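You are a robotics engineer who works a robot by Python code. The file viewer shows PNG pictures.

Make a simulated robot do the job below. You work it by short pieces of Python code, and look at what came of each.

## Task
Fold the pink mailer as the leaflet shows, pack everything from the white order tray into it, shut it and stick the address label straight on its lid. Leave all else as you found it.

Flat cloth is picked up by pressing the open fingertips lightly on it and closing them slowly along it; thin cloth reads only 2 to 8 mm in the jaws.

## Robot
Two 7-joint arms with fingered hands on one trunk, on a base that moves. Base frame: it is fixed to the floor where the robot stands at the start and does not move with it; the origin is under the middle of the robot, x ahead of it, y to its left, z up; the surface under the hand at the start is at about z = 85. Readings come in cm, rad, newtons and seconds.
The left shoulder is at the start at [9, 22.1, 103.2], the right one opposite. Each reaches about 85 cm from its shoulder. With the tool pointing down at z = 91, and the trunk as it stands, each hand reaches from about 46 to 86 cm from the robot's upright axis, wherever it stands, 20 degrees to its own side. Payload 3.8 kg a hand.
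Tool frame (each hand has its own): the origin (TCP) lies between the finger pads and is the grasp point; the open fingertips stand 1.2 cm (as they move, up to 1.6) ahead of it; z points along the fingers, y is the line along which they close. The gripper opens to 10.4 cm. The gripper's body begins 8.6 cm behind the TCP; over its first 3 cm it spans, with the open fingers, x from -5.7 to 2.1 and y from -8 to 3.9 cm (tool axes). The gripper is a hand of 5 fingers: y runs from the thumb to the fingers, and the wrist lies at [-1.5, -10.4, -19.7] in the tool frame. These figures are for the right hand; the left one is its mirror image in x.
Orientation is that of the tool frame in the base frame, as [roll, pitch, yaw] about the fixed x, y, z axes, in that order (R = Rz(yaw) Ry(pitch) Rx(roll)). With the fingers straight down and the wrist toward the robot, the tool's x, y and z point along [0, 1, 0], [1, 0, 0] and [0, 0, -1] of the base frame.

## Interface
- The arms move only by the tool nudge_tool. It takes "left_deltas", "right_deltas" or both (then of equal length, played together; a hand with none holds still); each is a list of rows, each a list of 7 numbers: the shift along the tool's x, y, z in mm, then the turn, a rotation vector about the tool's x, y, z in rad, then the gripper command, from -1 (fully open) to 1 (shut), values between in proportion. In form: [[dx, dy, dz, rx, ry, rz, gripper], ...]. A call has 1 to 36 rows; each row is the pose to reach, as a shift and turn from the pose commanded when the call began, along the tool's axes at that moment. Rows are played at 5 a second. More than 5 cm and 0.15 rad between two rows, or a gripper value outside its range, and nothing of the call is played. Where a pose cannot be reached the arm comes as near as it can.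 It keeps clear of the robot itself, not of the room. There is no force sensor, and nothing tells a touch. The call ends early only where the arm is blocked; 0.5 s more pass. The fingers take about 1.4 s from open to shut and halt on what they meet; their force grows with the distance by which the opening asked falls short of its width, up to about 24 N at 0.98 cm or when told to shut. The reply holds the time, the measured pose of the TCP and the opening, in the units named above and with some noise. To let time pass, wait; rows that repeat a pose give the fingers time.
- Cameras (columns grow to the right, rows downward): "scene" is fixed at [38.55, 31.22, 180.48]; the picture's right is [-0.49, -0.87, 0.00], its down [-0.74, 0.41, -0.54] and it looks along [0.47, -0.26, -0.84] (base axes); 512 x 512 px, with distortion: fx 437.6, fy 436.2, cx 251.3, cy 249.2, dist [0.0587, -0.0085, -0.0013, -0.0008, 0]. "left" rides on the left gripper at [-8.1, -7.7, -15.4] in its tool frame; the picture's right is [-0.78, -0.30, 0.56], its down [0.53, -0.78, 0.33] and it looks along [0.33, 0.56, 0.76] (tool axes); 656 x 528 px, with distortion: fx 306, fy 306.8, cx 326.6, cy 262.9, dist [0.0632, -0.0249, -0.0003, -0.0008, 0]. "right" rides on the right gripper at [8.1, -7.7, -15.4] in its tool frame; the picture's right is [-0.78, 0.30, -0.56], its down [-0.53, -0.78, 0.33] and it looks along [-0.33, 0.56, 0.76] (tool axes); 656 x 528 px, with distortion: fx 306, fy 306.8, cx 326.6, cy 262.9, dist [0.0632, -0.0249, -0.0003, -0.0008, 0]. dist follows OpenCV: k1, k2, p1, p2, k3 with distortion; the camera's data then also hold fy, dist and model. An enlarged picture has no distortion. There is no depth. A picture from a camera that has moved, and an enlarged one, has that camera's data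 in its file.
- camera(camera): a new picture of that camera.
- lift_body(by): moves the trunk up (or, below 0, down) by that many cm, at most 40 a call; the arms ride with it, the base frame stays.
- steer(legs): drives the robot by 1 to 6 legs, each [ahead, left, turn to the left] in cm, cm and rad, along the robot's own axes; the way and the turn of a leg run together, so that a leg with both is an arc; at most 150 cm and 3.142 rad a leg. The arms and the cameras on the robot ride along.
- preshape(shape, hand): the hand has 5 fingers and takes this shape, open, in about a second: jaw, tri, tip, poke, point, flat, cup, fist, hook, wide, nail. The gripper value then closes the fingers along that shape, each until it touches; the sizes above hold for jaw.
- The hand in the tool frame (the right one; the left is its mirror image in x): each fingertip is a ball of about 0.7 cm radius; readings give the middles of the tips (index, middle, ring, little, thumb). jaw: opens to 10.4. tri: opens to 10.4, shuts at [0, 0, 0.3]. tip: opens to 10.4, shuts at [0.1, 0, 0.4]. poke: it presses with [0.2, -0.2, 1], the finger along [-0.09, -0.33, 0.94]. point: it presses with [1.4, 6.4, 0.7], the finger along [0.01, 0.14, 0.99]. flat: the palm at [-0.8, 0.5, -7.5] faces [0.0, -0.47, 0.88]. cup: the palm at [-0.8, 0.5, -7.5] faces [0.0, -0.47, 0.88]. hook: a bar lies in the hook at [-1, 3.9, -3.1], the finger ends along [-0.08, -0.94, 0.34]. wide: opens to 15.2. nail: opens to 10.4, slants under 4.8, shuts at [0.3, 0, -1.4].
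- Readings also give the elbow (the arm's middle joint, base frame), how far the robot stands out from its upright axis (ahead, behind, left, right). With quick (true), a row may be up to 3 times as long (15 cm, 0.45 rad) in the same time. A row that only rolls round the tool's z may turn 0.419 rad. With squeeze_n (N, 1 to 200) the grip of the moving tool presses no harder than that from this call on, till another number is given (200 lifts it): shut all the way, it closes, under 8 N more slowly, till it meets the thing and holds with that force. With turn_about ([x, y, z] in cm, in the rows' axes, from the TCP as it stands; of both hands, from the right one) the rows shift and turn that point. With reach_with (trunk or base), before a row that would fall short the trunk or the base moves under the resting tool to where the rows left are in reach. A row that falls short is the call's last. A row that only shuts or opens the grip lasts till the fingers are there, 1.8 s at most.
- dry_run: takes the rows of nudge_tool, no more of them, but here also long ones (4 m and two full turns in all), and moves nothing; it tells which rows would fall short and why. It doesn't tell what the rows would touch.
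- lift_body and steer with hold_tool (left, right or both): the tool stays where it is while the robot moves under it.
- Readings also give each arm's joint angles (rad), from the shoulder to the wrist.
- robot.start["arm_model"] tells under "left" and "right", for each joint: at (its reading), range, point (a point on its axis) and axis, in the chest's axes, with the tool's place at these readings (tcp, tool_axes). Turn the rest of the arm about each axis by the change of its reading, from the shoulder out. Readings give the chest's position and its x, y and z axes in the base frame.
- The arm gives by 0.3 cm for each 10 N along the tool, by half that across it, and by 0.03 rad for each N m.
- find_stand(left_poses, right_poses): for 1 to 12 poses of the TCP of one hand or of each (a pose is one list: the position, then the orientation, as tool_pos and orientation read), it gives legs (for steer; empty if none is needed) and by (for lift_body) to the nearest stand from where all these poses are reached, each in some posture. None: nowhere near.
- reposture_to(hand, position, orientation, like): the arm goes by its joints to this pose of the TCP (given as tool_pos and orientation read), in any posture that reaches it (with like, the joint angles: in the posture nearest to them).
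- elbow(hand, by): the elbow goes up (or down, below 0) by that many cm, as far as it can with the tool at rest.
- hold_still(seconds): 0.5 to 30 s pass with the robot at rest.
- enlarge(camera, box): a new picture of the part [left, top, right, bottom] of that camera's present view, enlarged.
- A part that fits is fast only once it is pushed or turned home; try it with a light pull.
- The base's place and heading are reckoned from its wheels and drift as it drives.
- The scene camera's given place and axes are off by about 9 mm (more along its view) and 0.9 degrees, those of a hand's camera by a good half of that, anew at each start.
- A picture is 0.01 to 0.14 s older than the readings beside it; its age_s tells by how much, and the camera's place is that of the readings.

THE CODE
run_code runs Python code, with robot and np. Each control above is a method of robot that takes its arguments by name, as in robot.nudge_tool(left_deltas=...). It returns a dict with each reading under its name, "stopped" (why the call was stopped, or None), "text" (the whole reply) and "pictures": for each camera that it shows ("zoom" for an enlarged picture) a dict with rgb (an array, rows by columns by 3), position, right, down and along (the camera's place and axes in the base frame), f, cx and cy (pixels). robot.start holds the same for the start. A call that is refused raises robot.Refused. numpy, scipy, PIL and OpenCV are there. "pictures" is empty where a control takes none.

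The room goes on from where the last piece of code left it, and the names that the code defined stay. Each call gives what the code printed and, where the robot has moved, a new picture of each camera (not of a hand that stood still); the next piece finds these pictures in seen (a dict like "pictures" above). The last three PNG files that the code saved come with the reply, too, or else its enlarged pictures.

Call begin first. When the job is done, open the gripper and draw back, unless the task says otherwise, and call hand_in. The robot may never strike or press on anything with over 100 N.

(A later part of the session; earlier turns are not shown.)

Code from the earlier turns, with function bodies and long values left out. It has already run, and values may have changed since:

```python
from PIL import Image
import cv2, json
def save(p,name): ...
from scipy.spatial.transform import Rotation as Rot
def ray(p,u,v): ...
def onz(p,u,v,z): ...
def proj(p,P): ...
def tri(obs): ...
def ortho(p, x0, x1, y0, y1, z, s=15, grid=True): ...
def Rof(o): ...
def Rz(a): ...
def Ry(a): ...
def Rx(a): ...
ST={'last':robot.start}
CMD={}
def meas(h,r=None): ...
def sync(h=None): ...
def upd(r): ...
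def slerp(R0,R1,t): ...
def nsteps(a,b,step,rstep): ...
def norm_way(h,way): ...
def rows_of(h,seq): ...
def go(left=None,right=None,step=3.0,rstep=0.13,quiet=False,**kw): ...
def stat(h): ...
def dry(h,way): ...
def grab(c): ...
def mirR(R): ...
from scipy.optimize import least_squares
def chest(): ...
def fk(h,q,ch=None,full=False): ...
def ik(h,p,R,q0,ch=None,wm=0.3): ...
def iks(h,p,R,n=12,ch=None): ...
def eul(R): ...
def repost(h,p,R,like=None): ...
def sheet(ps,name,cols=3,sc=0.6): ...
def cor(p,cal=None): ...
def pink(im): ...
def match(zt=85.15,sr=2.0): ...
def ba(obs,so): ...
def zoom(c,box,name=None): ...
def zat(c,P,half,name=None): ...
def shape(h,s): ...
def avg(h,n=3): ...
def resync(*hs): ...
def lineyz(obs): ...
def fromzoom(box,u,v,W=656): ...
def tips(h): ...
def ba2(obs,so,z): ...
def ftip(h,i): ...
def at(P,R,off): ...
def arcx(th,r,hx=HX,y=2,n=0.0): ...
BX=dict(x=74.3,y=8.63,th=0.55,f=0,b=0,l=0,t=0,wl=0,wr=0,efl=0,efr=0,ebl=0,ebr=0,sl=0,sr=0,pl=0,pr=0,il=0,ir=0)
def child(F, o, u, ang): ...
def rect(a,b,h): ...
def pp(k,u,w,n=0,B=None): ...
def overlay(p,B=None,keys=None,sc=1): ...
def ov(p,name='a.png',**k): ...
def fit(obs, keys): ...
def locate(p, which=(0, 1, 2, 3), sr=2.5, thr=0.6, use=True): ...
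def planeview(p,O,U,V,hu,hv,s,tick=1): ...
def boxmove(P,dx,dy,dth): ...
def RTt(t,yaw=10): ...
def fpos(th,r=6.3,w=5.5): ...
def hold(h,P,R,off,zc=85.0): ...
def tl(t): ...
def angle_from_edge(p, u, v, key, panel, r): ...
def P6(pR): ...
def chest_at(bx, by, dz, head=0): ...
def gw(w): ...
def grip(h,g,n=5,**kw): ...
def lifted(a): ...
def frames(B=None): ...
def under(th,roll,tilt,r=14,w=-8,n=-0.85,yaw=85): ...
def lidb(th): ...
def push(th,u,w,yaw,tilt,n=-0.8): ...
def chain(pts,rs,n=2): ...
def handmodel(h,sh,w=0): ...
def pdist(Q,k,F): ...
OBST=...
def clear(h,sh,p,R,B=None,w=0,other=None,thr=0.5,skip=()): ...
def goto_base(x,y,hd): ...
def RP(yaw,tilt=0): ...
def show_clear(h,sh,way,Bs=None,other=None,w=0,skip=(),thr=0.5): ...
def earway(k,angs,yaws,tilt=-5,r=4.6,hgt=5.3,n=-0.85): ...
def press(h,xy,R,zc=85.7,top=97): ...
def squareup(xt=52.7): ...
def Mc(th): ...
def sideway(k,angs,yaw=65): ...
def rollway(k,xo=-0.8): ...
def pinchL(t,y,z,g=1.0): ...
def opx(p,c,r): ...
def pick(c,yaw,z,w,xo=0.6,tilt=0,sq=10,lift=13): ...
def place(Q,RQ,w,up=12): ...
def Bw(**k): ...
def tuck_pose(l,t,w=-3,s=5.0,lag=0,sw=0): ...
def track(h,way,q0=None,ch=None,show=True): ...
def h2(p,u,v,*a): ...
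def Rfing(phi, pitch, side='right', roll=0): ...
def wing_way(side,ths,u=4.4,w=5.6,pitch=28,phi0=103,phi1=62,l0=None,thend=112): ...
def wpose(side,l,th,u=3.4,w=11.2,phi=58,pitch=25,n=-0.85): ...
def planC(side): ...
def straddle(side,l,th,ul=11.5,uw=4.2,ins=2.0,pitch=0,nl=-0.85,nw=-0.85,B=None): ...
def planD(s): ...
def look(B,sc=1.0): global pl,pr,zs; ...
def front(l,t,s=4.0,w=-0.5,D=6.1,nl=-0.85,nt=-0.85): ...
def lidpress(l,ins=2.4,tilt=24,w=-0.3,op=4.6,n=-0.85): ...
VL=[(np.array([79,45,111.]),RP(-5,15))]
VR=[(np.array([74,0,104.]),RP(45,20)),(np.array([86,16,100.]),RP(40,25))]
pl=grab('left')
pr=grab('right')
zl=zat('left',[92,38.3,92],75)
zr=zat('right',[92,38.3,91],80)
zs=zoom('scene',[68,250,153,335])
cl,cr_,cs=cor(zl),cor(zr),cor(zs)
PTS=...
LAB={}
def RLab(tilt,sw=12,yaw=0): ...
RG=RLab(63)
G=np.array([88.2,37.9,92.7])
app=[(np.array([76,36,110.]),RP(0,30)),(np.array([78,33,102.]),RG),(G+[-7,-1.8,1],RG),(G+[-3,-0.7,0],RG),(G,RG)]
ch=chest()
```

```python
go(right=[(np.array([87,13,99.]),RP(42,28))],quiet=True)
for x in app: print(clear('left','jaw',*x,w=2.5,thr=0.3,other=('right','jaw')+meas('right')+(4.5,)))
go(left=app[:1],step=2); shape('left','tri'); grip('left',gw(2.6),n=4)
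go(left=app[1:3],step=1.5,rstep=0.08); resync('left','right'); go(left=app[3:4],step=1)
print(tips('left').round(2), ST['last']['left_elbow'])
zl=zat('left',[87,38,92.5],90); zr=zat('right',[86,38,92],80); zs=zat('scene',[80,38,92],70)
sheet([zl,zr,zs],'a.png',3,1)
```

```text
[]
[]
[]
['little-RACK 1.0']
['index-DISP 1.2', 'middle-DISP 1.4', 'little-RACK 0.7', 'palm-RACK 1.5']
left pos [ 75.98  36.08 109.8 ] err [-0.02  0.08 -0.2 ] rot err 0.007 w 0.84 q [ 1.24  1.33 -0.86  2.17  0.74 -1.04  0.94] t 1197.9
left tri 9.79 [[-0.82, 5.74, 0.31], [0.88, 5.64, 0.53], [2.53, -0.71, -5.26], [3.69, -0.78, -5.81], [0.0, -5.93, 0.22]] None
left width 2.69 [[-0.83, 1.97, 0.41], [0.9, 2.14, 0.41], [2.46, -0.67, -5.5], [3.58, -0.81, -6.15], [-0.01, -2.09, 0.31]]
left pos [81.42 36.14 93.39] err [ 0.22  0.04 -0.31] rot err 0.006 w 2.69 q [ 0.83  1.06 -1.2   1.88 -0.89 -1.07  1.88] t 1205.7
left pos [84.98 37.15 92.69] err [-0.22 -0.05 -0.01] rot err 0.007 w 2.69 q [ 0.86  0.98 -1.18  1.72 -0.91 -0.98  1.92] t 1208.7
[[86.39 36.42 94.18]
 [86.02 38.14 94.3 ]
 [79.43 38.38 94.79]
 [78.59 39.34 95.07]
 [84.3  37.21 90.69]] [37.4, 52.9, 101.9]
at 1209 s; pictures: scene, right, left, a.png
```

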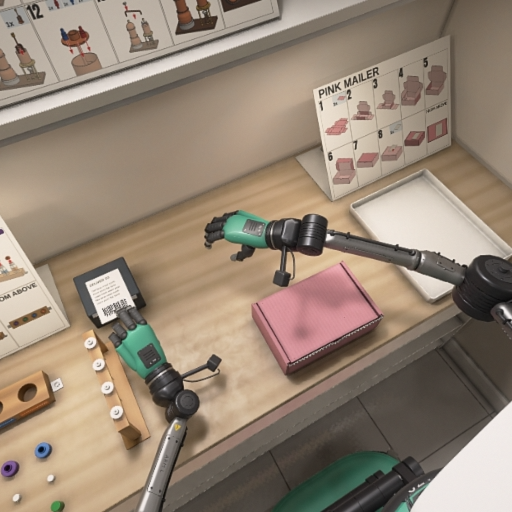

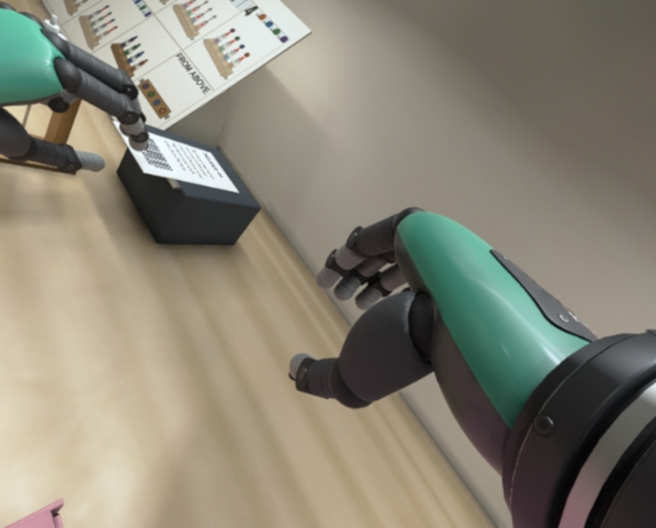

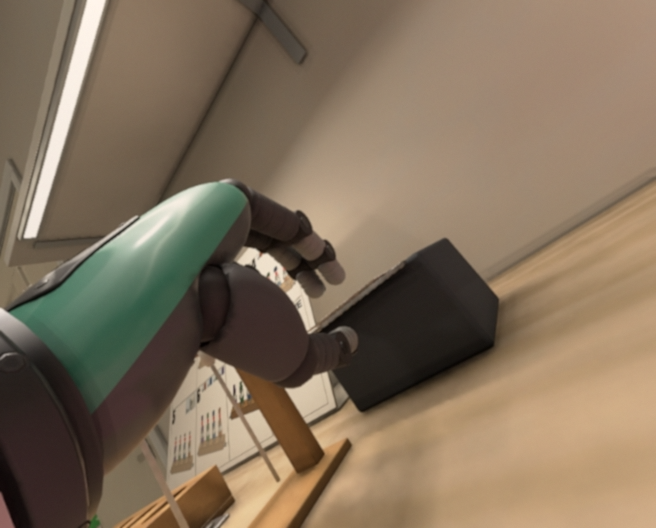

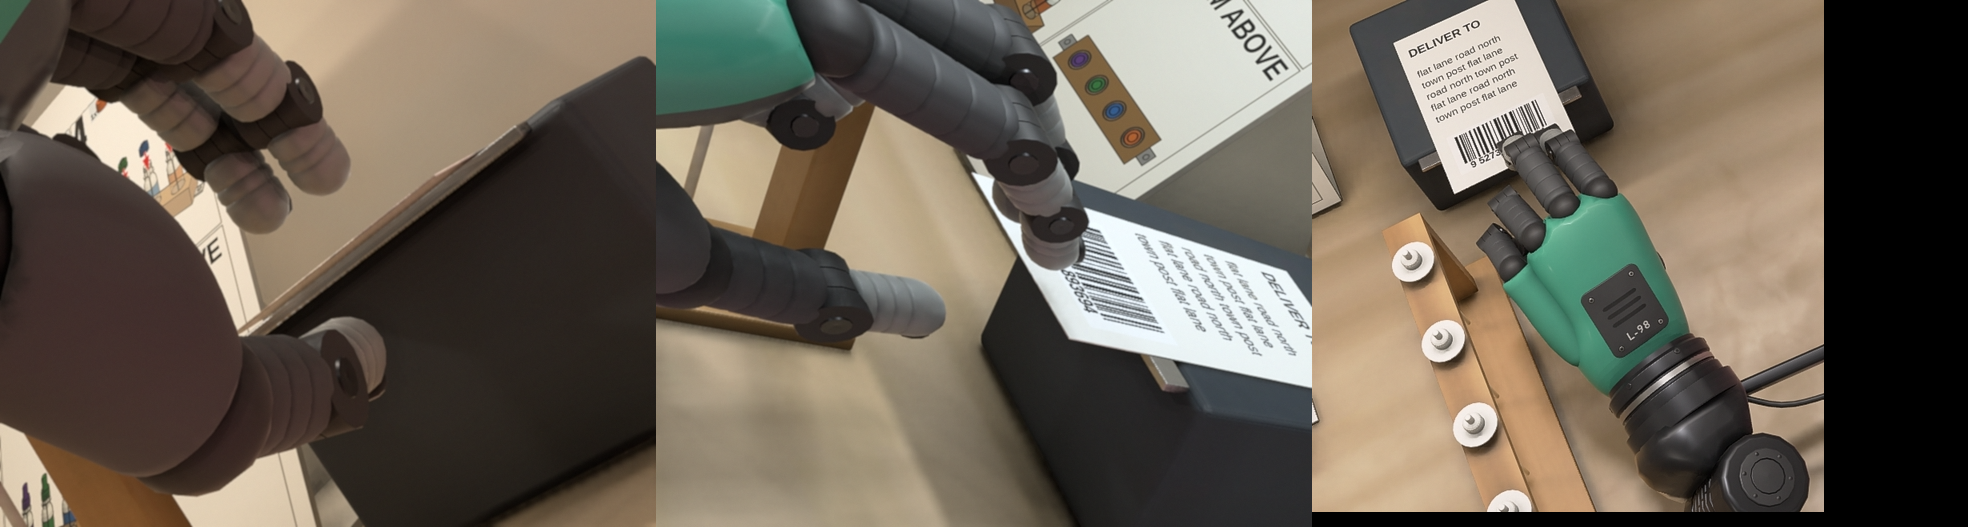

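```python
go(left=[(G+[0.1,0,0],RG)],step=0.6); print(tips('left').round(2))
z0=zat('left',[88,38,92.5],70)
grip('left',1,n=10,squeeze_n=6); print(tips('left').round(2)); stat('left')
zl=zat('left',[88,38,92.5],70); zr=zat('right',[90,38,92],70); zs=zoom('scene',[68,250,153,335])
sheet([z0,zl,zr,zs],'a.png',2,1)
```

```text
left pos [88.3  37.89 92.72] err [ 0.   -0.01  0.02] rot err 0.008 w 2.69 q [ 0.9   0.91 -1.16  1.58 -0.94 -0.9   1.96] t 1210.5
[[89.69 37.15 94.22]
 [89.34 38.87 94.33]
 [82.75 39.19 94.78]
 [81.91 40.15 95.04]
 [87.63 37.95 90.72]]
left width 0.03 [[-0.92, 0.75, 0.33], [0.95, 0.49, 0.41], [2.47, -0.49, -6.56], [3.68, -0.54, -7.1], [0.0, -0.8, 0.25]]
[[89.03 37.05 93.37]
 [88.65 38.9  93.28]
 [81.82 38.96 95.58]
 [81.11 40.04 95.89]
 [88.1  37.95 92.1 ]]
left pos [88.24 37.89 92.93] err [-0.06 -0.01  0.23] rot err 0.011 w 0.03 q [ 0.9   0.91 -1.16  1.58 -0.94 -0.9   1.96] t 1214.4
at 1214 s; pictures: scene, left, a.png
```

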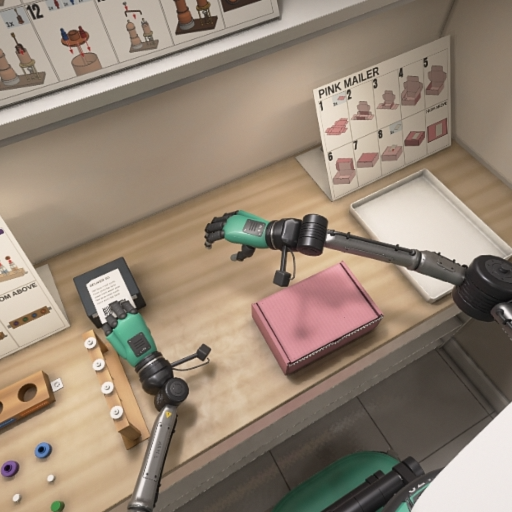

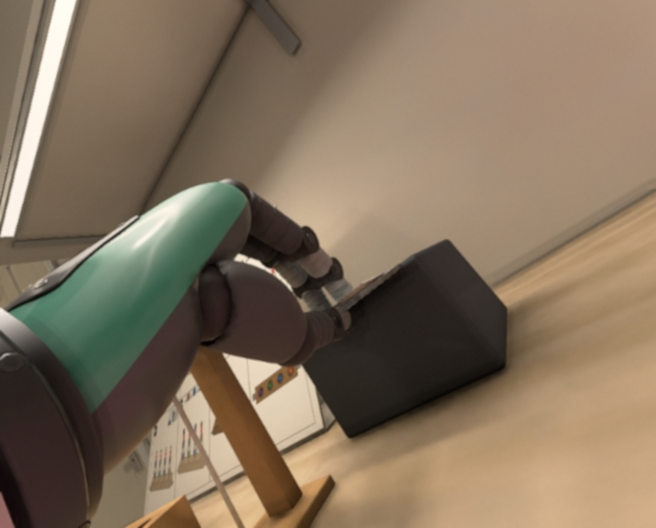

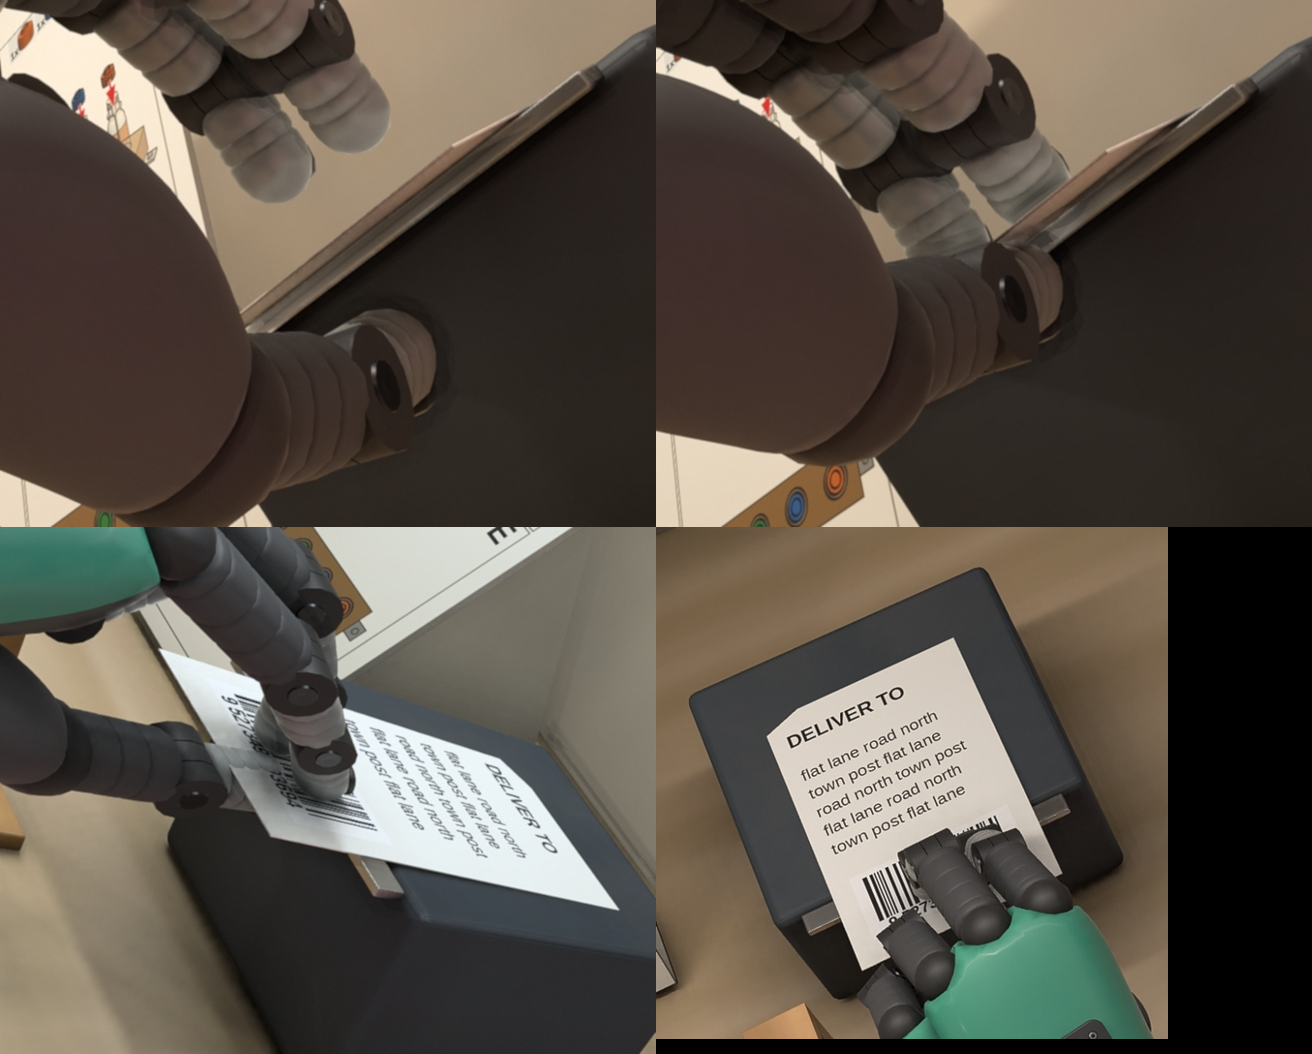

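```python
p,R=CMD['left']
go(left=[(p+[-0.3,0,1.0],R)],step=0.3); z1=zat('right',[91,38,93],80); print(ST['last']['left_fingertips'])
go(left=[(p+[-1.0,-0.3,3.0],R)],step=0.4); z2=zat('right',[91,38,93],80); z3=zat('left',[91,38,93],110); z4=zoom('scene',[68,250,153,335]); print(ST['last']['left_fingertips'])
sheet([z1,z2,z3,z4],'a.png',2,1)
```

```text
left pos [87.92 37.86 93.69] err [-0.08 -0.04 -0.01] rot err 0.010 w 0.04 q [ 0.9   0.94 -1.15  1.62 -0.91 -0.9   1.93] t 1215.6
[[-0.89, 0.57, 0.44], [0.95, 0.49, 0.41], [2.47, -0.49, -6.56], [3.68, -0.54, -7.1], [0.0, -0.8, 0.25]]
left pos [87.12 37.54 95.87] err [-0.18 -0.06  0.17] rot err 0.007 w 0.03 q [ 0.93  0.98 -1.16  1.7  -0.85 -0.92  1.88] t 1217.2
[[-0.89, 0.57, 0.44], [0.95, 0.38, 0.26], [2.47, -0.49, -6.56], [3.68, -0.54, -7.1], [0.04, -0.69, 0.29]]
at 1217 s; pictures: scene, left, a.png
```

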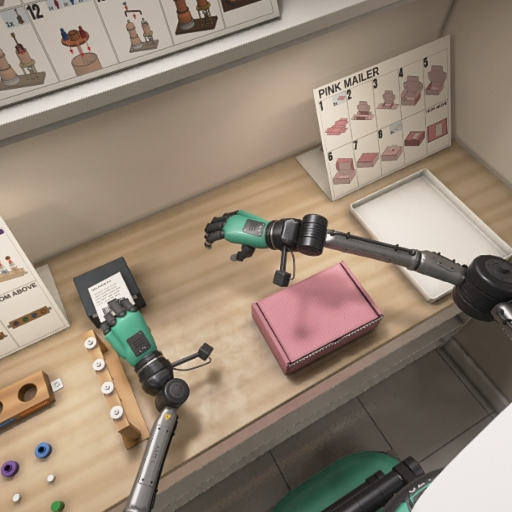

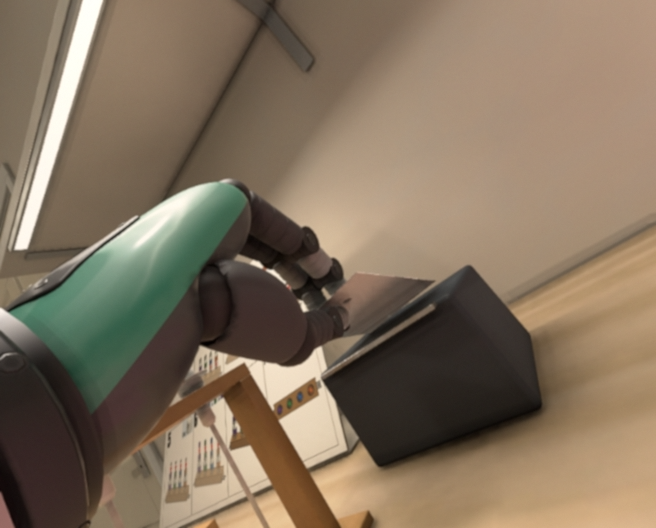

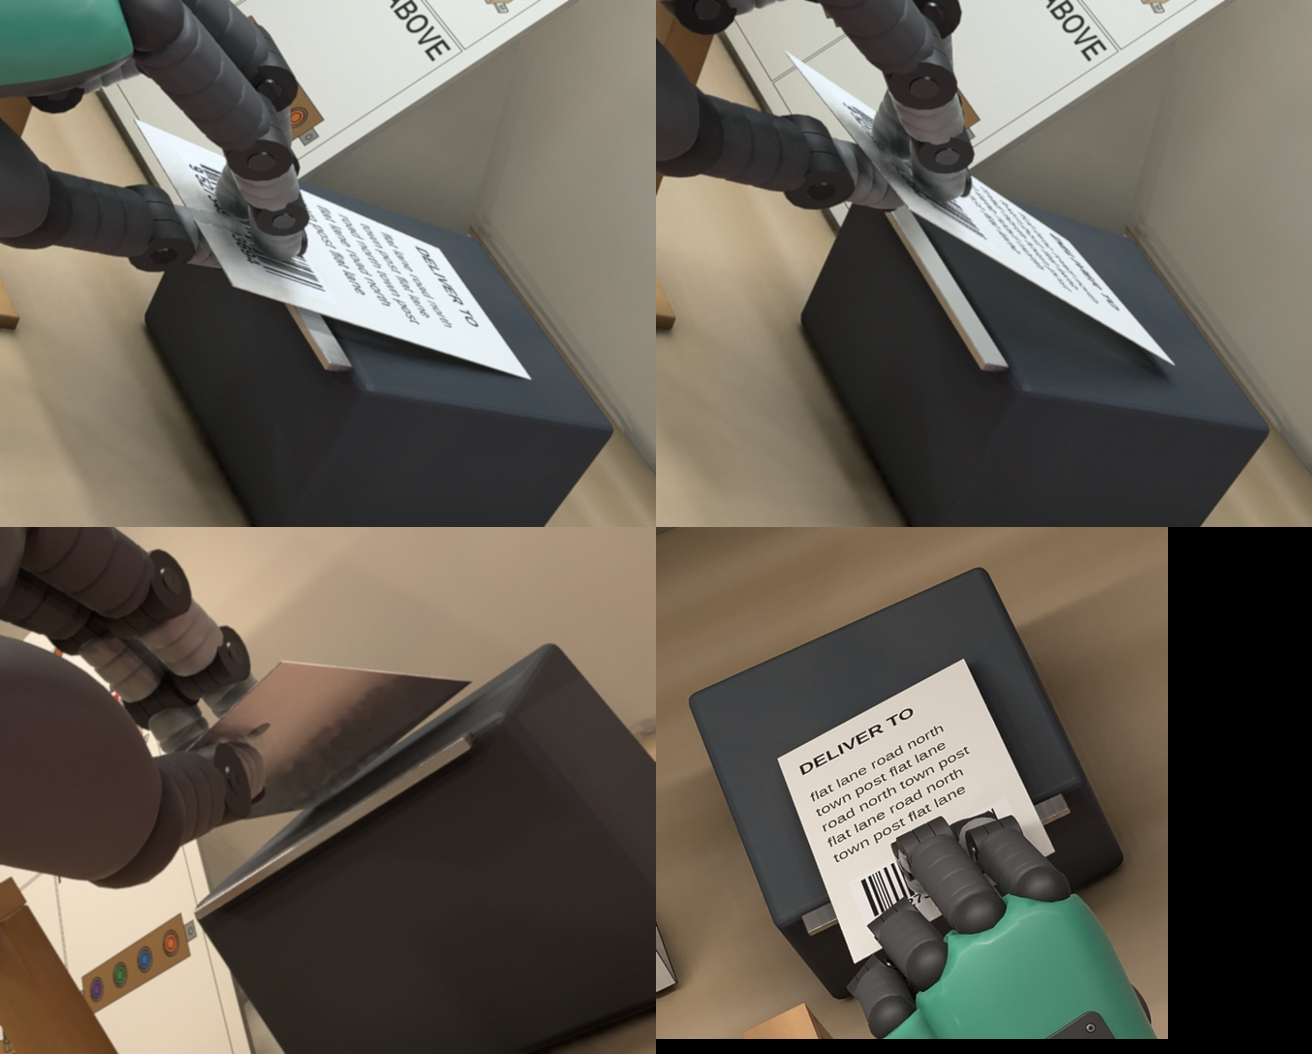

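```python
go(left=[(p+[-1.8,-1,6.0],R),(p+[-3,-5,9.0],R)],step=0.6); upd(robot.hold_still(seconds=1))
P=meas('left')[0]+[4,0,-2]
zr=zat('right',P,110); zl=zat('left',P,120); zs=zat('scene',P,45); print(ST['last']['left_fingertips'])
save(zr,'a.png'); save(zl,'b.png'); save(zs,'c.png')
```

```text
left pos [ 85.29  32.86 101.82] err [-0.01 -0.04  0.12] rot err 0.009 w 0.02 q [ 1.01  0.98 -1.14  1.89 -0.66 -1.03  1.64] t 1220.5
[[-0.89, 0.57, 0.44], [0.95, 0.38, 0.26], [2.49, -0.38, -6.52], [3.68, -0.54, -7.1], [0.01, -0.71, 0.29]]
at 1221 s; pictures: scene, left, a.png, b.png, c.png
```

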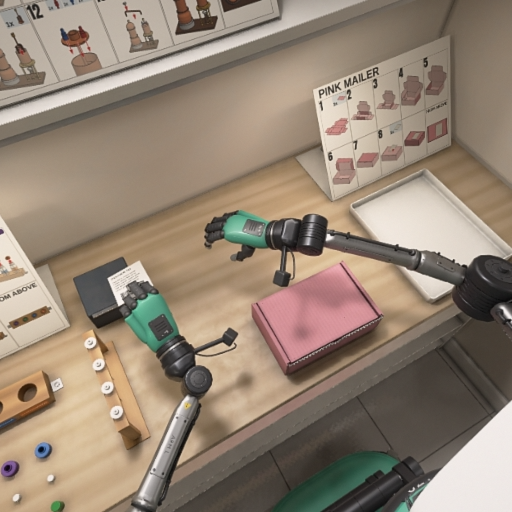

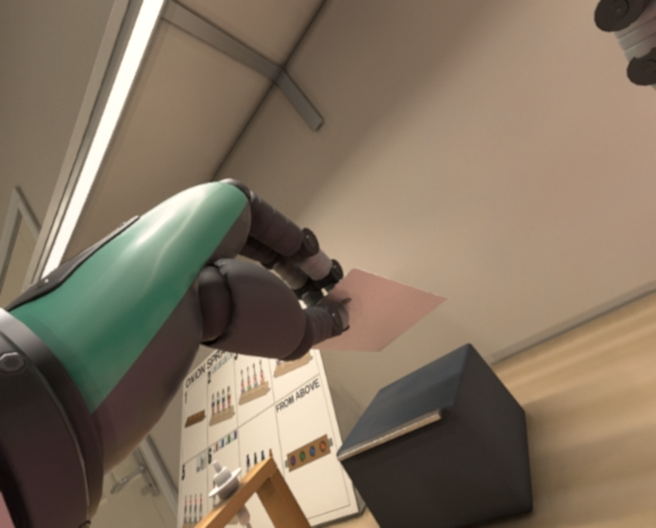

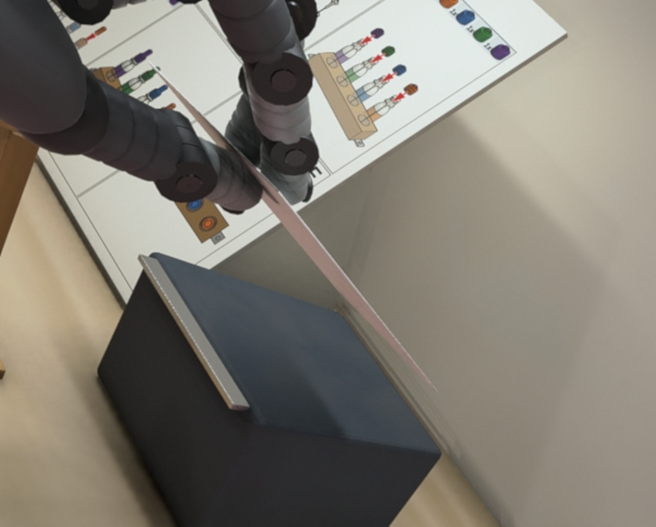

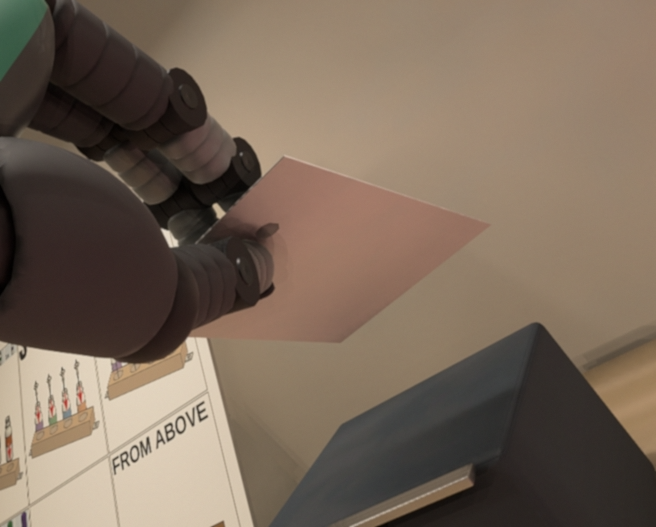

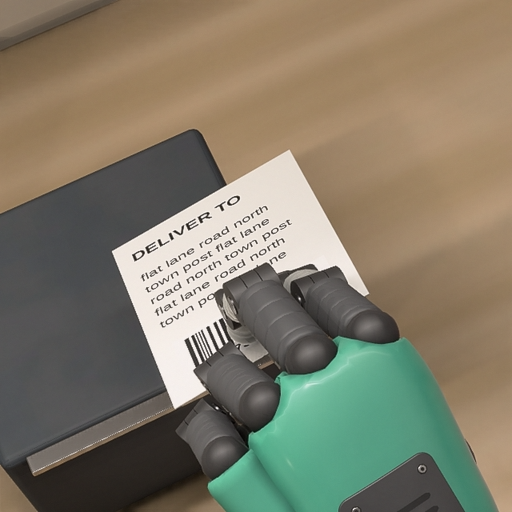

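```python
LC={'NL':(-5.65,3.8),'NR':(-5.65,-3.8),'FL':(5.65,3.8),'FR':(5.65,-3.8)}
def lab_fit(obs,c0,R0,wt=None):
    def pose(v): return np.array(c0)+v[:3],Rot.from_rotvec(v[3:]).as_matrix()@R0
    def f(v):
        c,R=pose(v); out=[]
        for p,u,w,k in obs:
            X=c+R@np.r_[LC[k],0]; o,d=ray(cor(p),u,w); e=(X-o)-d*((X-o)@d); out.append(e*(0.5 if p['cam']=='scene' else 1))
        return np.concatenate(out)
    s=least_squares(f,np.zeros(6)); c,R=pose(s.x)
    print('centre',c.round(2),'yaw,pitch,roll',Rot.from_matrix(R).as_euler('ZYX',degrees=True).round(1),'res',np.linalg.norm(s.fun.reshape(-1,3),axis=1).round(2)); return c,R
obs=[(zl,284,156,'NR'),(zl,491,224,'FR'),(zl,340,342,'FL'),(zr,157,67,'NL'),(zr,440,394,'FR'),(zs,112,251,'FL'),(zs,289,150,'FR'),(zs,174,409,'NL')]
c,Rl=lab_fit(obs,P,Ry(28))
pT,RT=meas('left'); LIN=(RT.T@(c-pT),RT.T@Rl); print(LIN[0].round(2),LIN[1].round(2))
print({k:(c+Rl@np.r_[v,0]).round(2) for k,v in LC.items()}, 'TCP in label',(Rl.T@(pT-c)).round(2))
```

```text
centre [89.28 33.27 99.82] yaw,pitch,roll [ 0.9 26.3 -6.2] res [0.06 0.07 0.12 0.16 0.1  0.23 0.24 0.25]
[-0.42 -0.01  4.52] [[-0.19  0.97  0.12]
 [ 0.01 -0.12  0.99]
 [ 0.98  0.19  0.02]]
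{'NL': array([ 83.98,  36.96, 101.96]), 'NR': array([ 84.46,  29.42, 102.69]), 'FL': array([94.1 , 37.13, 96.95]), 'FR': array([94.59, 29.58, 97.68])} TCP in label [-4.52 -0.45 -0.02]
at 1221 s; pictures: none, as the robot has not moved
```

```python
wr=[(np.array([80,2,104.]),RP(48,20)),(np.array([75,-6,104.]),RP(50,18))]; wl=[(np.array([83,29,103.]),RG),(np.array([78,27,103.]),RG)]
print(dry('right',wr).split('\n')[0],dry('left',wl).split('\n')[0])
go(right=wr,step=2); go(left=wl,step=1.5)
goto_base(13,0,0); resync('left','right'); stat('left'); stat('right')
pr=grab('right'); zr=zat('right',[67.4,0,90],200); zs=zat('scene',[67.4,0,91],72)
K2=['base','f','l','sl','sr','pl','pr']
ov(pr,'a.png',keys=K2,sc=2); ov(zs,'b.png',keys=K2,sc=2)
```

```text
every row is in reach every row is in reach
right pos [ 75.11  -5.73 103.81] err [ 0.11  0.27 -0.19] rot err 0.006 w 4.45 q [ 1.39  1.06 -1.06  1.84  1.62 -0.88 -0.18] t 1224.4
left pos [ 77.98  27.   103.18] err [-0.02  0.    0.18] rot err 0.008 w 0.02 q [ 0.96  0.96 -1.17  2.17 -0.65 -1.28  1.5 ] t 1226.5
[12.79, -0.22, -0.001] None
left pos [ 71.49  18.57 103.04] err [-0.   -0.    0.01] rot err 0.000 w 0.02 q [ 0.96  0.96 -1.17  2.17 -0.65 -1.28  1.5 ] t 1230.0
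right pos [ 68.62 -14.25 103.86] err [-0.01 -0.    0.  ] rot err 0.000 w 4.45 q [ 1.39  1.06 -1.06  1.84  1.62 -0.88 -0.17] t 1230.0
at 1230 s; pictures: scene, right, left, a.png, b.png
```

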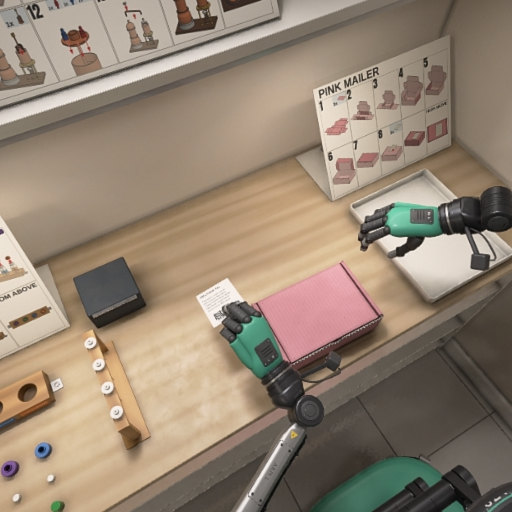

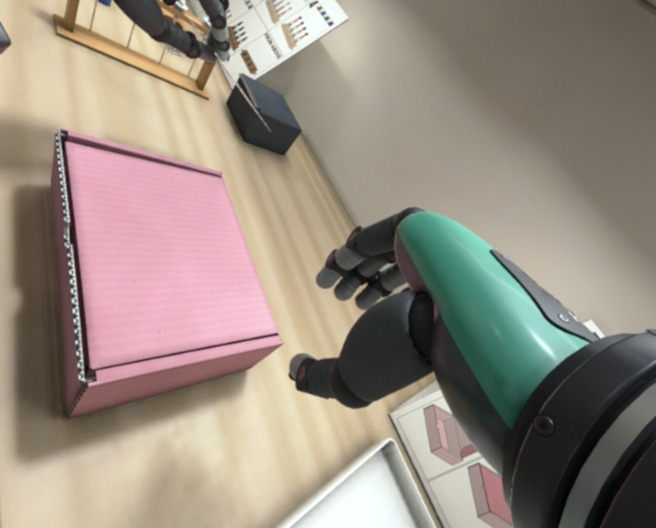

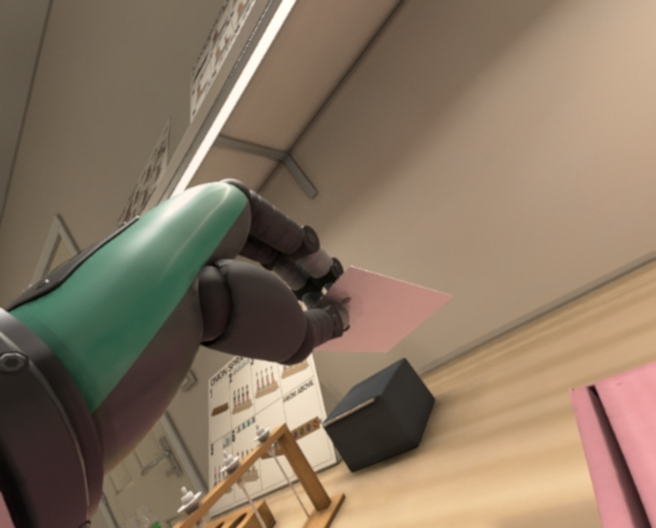

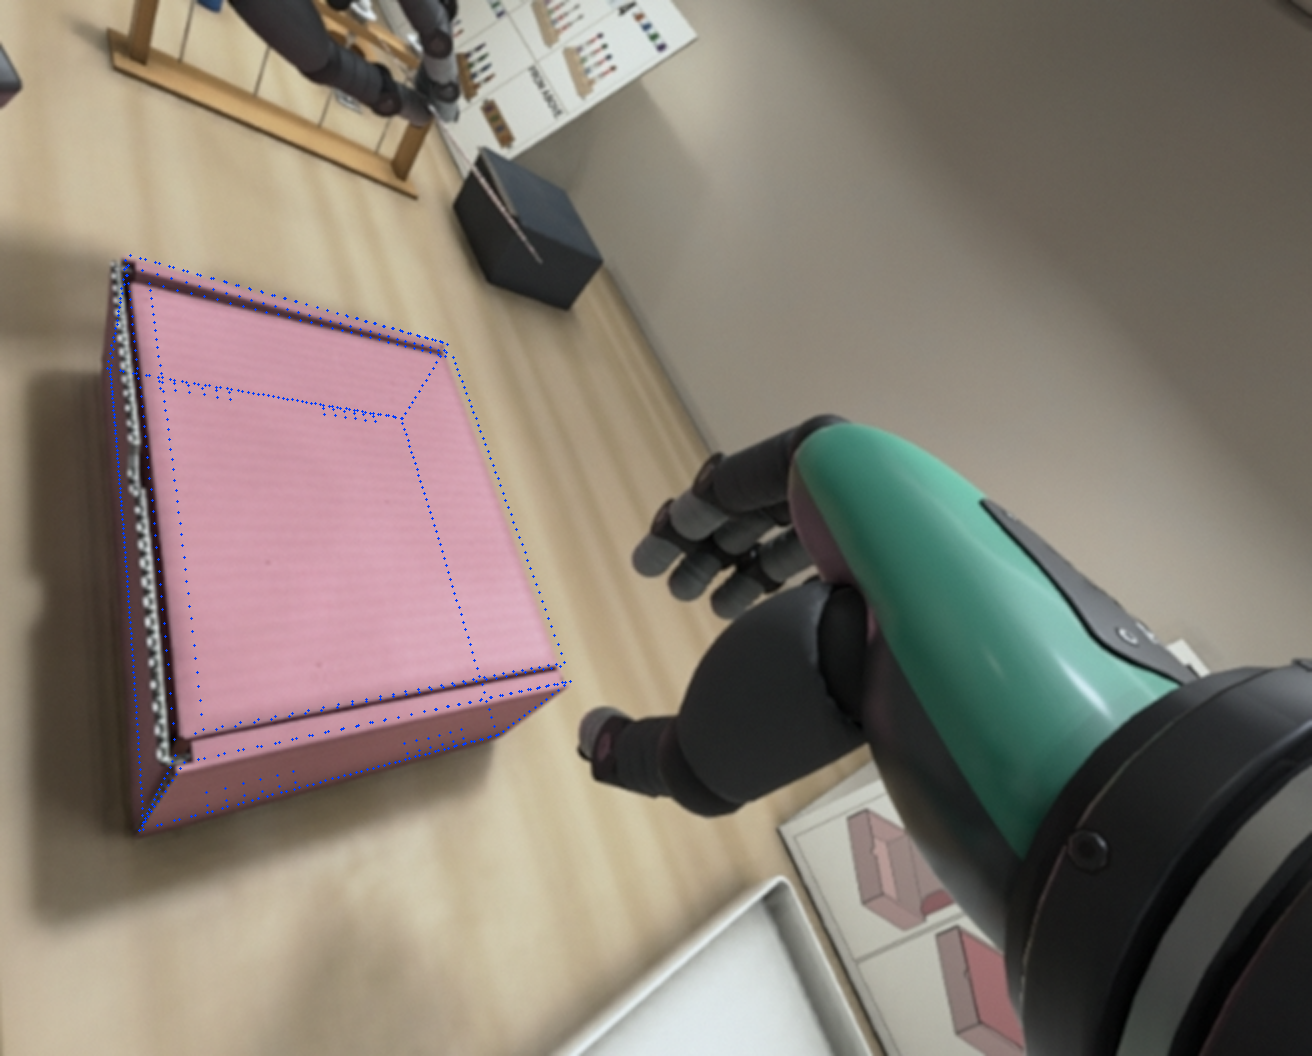

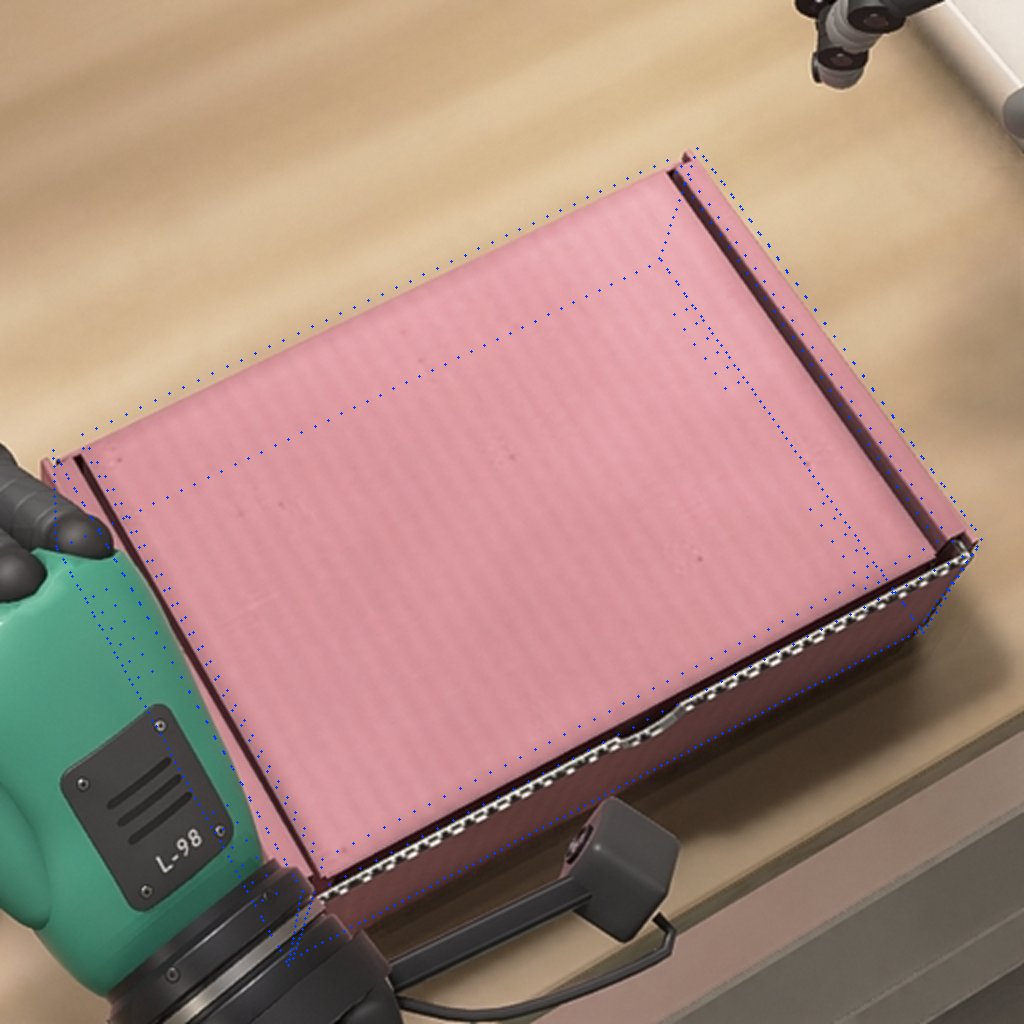

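```python
def hh(u,v): return ((u+.5)/2-.5,(v+.5)/2-.5)
S_={'BL':(84,453),'BR':(667,172),'FR':(935,557),'FL':(327,877)}; R_={'BL':(440,356),'BR':(555,662),'FR':(180,738),'FL':(131,280)}
def lid_from(p,D):
    X={k:onz(cor(p),*hh(*v),92.45 if k[0]=='B' else 92.2) for k,v in D.items()}
    c=np.mean(list(X.values()),0); d=X['BL']+X['FL']-X['BR']-X['FR']; e=X['BL']+X['BR']-X['FL']-X['FR']
    print({k:v.round(2) for k,v in X.items()},'c',c.round(2),'yaw',np.degrees(np.arctan2(-d[0],d[1])).round(2),np.degrees(np.arctan2(e[1],e[0])).round(2),'size',np.linalg.norm(d)/2,np.linalg.norm(e)/2); return X
XS=lid_from(zs,S_); XR=lid_from(pr,R_)
for k in S_: print(k,tri([(cor(zs),*hh(*S_[k])),(cor(pr),*hh(*R_[k]))]))
```

```text
{'BL': array([74.96, 11.01, 92.45]), 'BR': array([ 74.56, -10.48,  92.45]), 'FR': array([59.59, -9.95, 92.2 ]), 'FL': array([60.05, 11.34, 92.2 ])} c [67.29  0.48 92.32] yaw -1.15 -1.63 size 21.39501535319281 14.954021730894262
{'BL': array([74.57, 10.49, 92.45]), 'BR': array([ 74.36, -10.71,  92.45]), 'FR': array([ 59.36, -10.53,  92.2 ]), 'FL': array([59.94, 10.93, 92.2 ])} c [67.06  0.05 92.32] yaw -1.05 -1.2 size 21.339502028776245 14.816030871499263
BL (array([75.01, 10.96, 92.08]), [0.1, 0.1])
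BR (array([ 74.66, -10.61,  92.12]), [0.03, 0.03])
FR (array([ 59.63, -10.28,  91.48]), [0.12, 0.12])
FL (array([60.06, 11.28, 91.93]), [0.05, 0.05])
at 1230 s; pictures: none, as the robot has not moved
```

```python
LID=dict(c=np.array([67.15,0.2,92.35]),yaw=-1.25)
def hand_for(far,yaw,pitch,roll,LIN):
    Rl=Rz(yaw)@Ry(pitch)@Rx(roll); c=np.array(far)-Rl@[5.65,0,0]
    RT=Rl@LIN[1].T; return c-RT@LIN[0],RT
far=LID['c']+Rz(LID['yaw'])@[5.65,0,0]
H1=hand_for(far+[0,0,2.2],LID['yaw'],26,-1,LIN); print(H1[0])
BX.update(x=67.15,y=0.15,th=-1.25,b=90,l=91)
wl=[(np.array([68,10,102.]),H1[1]),(H1[0]+[0,0,2],H1[1]),H1]
for x in wl+[(H1[0]+[-0.9,0,-4.4],H1[1])]: print(clear('left','jaw',*x,w=0,thr=0.8,other=('right','jaw')+meas('right')+(4.5,)))
t=dry('left',wl+[(H1[0]+[-0.9,0,-4.4],H1[1])]).split('\n')[0]; print(t)
if 'every' in t:
    go(left=wl,step=1.2,rstep=0.05); resync('left')
    zs=zat('scene',[67.4,0,93],72); zr=zat('right',[68,0,95],130); zl=zat('left',[68,0,95],130)
    save(zs,'a.png'); save(zr,'b.png'); save(zl,'c.png')
```

```text
[63.64 -0.17 99.  ]
[]
[]
[]
['thumb-f 0.3', 'thumb-l 0.4', 'thumb-t 0.4']
every row is in reach
left pos [63.6  -0.32 99.05] err [-0.04 -0.15  0.05] rot err 0.006 w 0.02 q [ 0.91  0.44 -1.41  2.07 -0.94 -1.56  1.25] t 1234.3
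at 1236 s; pictures: scene, left, a.png, b.png, c.png
```

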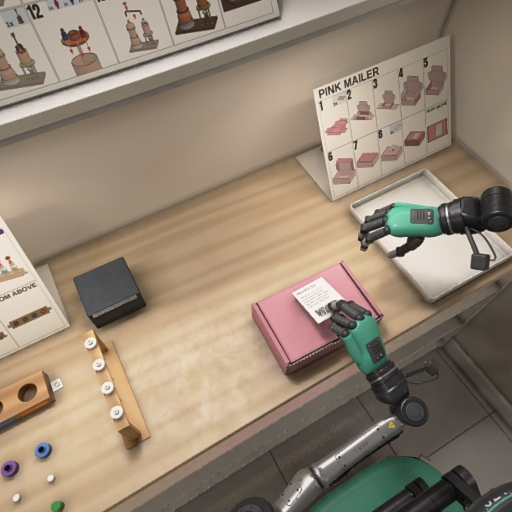

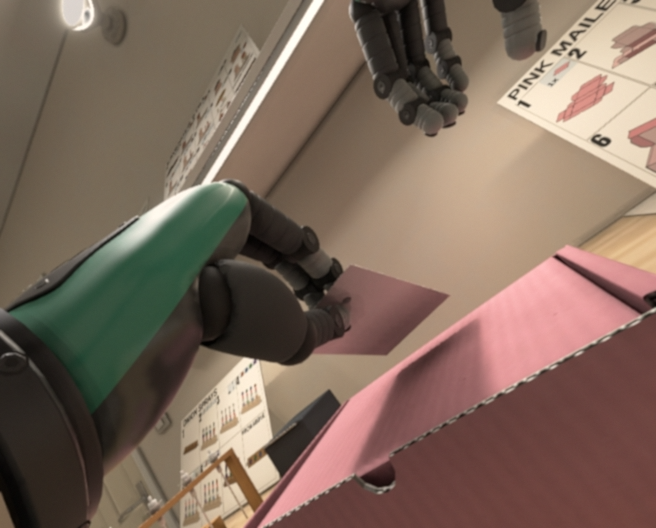

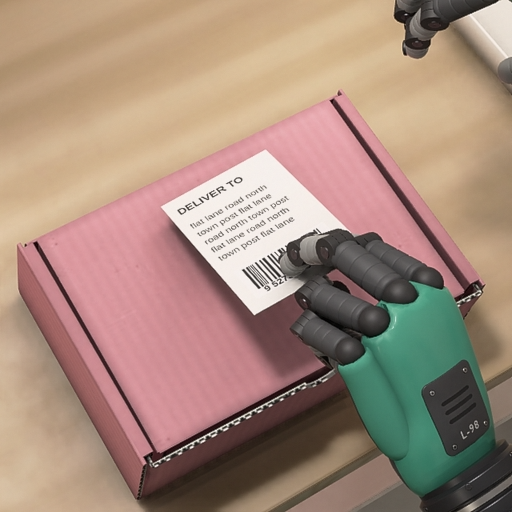

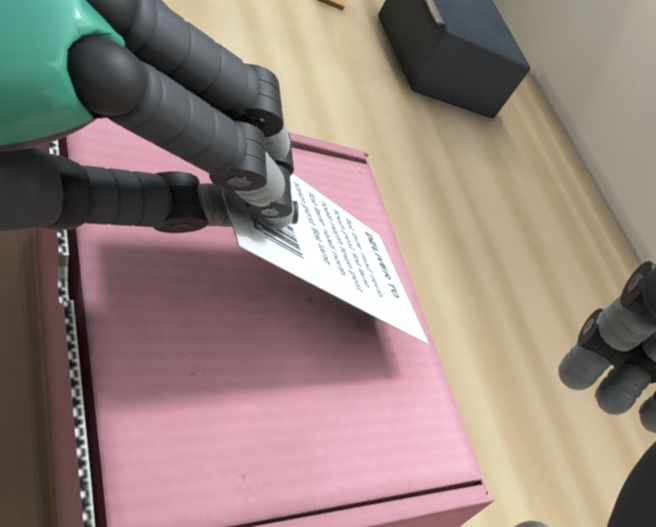

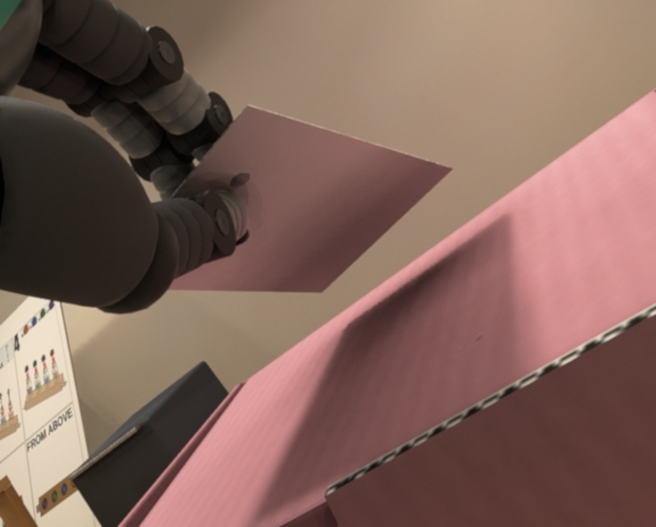

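```python
obs=[(zl,248,105,'NR'),(zl,453,168,'FR'),(zl,323.5,292,'FL'),(zr,239,246,'NR'),(zr,429,343.5,'FR'),(zr,293,174,'FL'),(zs,161,205,'FL'),(zs,265.5,149.5,'FR'),(zs,253.5,315.5,'NL')]
c,Rl=lab_fit(obs,[68,0,97],Ry(26))
print({k:(c+Rl@np.r_[v,0]).round(2) for k,v in LC.items()})
c2,Rl2=lab_fit(obs[:6],[68,0,97],Ry(26))
pT,RT=meas('left'); print('TCP in label',(Rl.T@(pT-c)).round(2))
LIN=(CMD['left'][1].T@(c-CMD['left'][0]),CMD['left'][1].T@Rl)
# heading of far edge as the scene camera alone sees it
a=onz(cor(zs),161,205,94.3); b=onz(cor(zs),265.5,149.5,94.6); print(a,b,np.degrees(np.arctan2(-(a-b)[0],(a-b)[1])))
```

```text
centre [66.23 -0.31 97.31] yaw,pitch,roll [ 4.  28.1 -5.5] res [0.75 0.78 1.43 0.32 0.99 3.26 0.88 0.42 1.03]
{'NL': array([60.82,  3.1 , 99.65]), 'NR': array([ 61.7 ,  -4.42, 100.29]), 'FL': array([70.77,  3.79, 94.32]), 'FR': array([71.64, -3.73, 94.97])}
centre [65.57 -0.73 97.43] yaw,pitch,roll [ 5.9 27.6 -6.9] res [1.17 0.72 1.54 0.76 1.13 2.81]
TCP in label [-3.15  0.13  0.32]
[72.66  3.71 94.3 ] [72.68 -3.9  94.6 ] 0.15402308704772166
at 1236 s; pictures: none, as the robot has not moved
```

```python
obs[5]=(zr,380,235,'FL')
c2,Rl2=lab_fit(obs[:6],[68,0,97],Ry(26))
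c,Rl=lab_fit(obs,[68,0,97],Ry(26))
print({k:(c+Rl@np.r_[v,0]).round(2) for k,v in LC.items()})
pT,RT=meas('left'); print('TCP in label',(Rl.T@(pT-c)).round(2))
LIN=(CMD['left'][1].T@(c-CMD['left'][0]),CMD['left'][1].T@Rl)
```

```text
centre [67.41 -0.3  96.92] yaw,pitch,roll [-3.8 26.2 -6.4] res [0.04 0.06 0.05 0.05 0.02 0.01]
centre [67.54 -0.18 96.85] yaw,pitch,roll [-3.9 26.2 -6.5] res [0.14 0.06 0.1  0.11 0.07 0.05 0.18 0.22 0.16]
{'NL': array([62.54,  3.94, 98.95]), 'NR': array([62.41, -3.62, 99.72]), 'FL': array([72.66,  3.26, 93.97]), 'FR': array([72.53, -4.3 , 94.74])}
TCP in label [-4.5  -0.45  0.2 ]
at 1236 s; pictures: none, as the robot has not moved
```

```python
print(ST['last']['left_fingertips'])
far=np.array([67.2,0.3,92.38])+Rz(LID['yaw'])@[5.65,0,0]
H2=hand_for(far+[0,0,0.9],LID['yaw'],26,-1.5,LIN); print(H2[0], Rot.from_matrix(RG.T@H2[1]).as_rotvec(degrees=True))
print(dry('left',[H2,(H2[0]+[-0.9,0,-3.1],H2[1])]).split('\n')[0])
go(left=[(H2[0]+[0,0,0.8],H2[1]),H2],step=0.4,rstep=0.03); upd(robot.hold_still(seconds=1.5))
print(ST['last']['left_fingertips'])
zs=zat('scene',[67.4,0,93],60); zr=zat('right',[68,0,95],130); zl=zat('left',[68,0,95],130)
def mark(z,c,Rl):
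    im=z['rgb'].copy()
    for k,v in LC.items():
        u,w=proj(cor(z),c+Rl@np.r_[v,0])[0]; cv2.circle(im,(int(round(u)),int(round(w))),2,(0,0,255),-1)
    return im
pT,RT=CMD['left']; cE,RE=pT+RT@LIN[0],RT@LIN[1]
for z,n in ((zs,'a.png'),(zr,'b.png'),(zl,'c.png')): Image.fromarray(mark(z,cE,RE)).save(n); print({k:proj(cor(z),cE+RE@np.r_[v,0])[0].round(0) for k,v in LC.items()})
```

```text
[[-0.89, 0.63, 0.28], [0.88, 0.18, 0.22], [2.49, -0.38, -6.52], [3.68, -0.54, -7.1], [-0.18, -0.86, 0.34]]
[63.81 -0.08 97.92] [-3.09  0.14  9.69]
every row is in reach
left pos [63.8  -0.04 97.97] err [-0.01  0.04  0.05] rot err 0.006 w 0.02 q [ 0.91  0.45 -1.44  2.05 -0.96 -1.55  1.2 ] t 1237.0
[[-0.76, 0.55, 0.33], [0.88, 0.18, 0.22], [2.49, -0.38, -6.52], [3.68, -0.54, -7.1], [-0.06, -0.81, 0.39]]
{'NL': array([249., 330.]), 'NR': array([385., 257.]), 'FL': array([133., 203.]), 'FR': array([258., 140.])}
{'NL': array([196., 116.]), 'NR': array([234., 265.]), 'FL': array([374., 234.]), 'FR': array([417., 346.])}
{'NL': array([114., 326.]), 'NR': array([265., 142.]), 'FL': array([336., 326.]), 'FR': array([466., 201.])}
at 1239 s; pictures: scene, left, a.png, b.png, c.png
```

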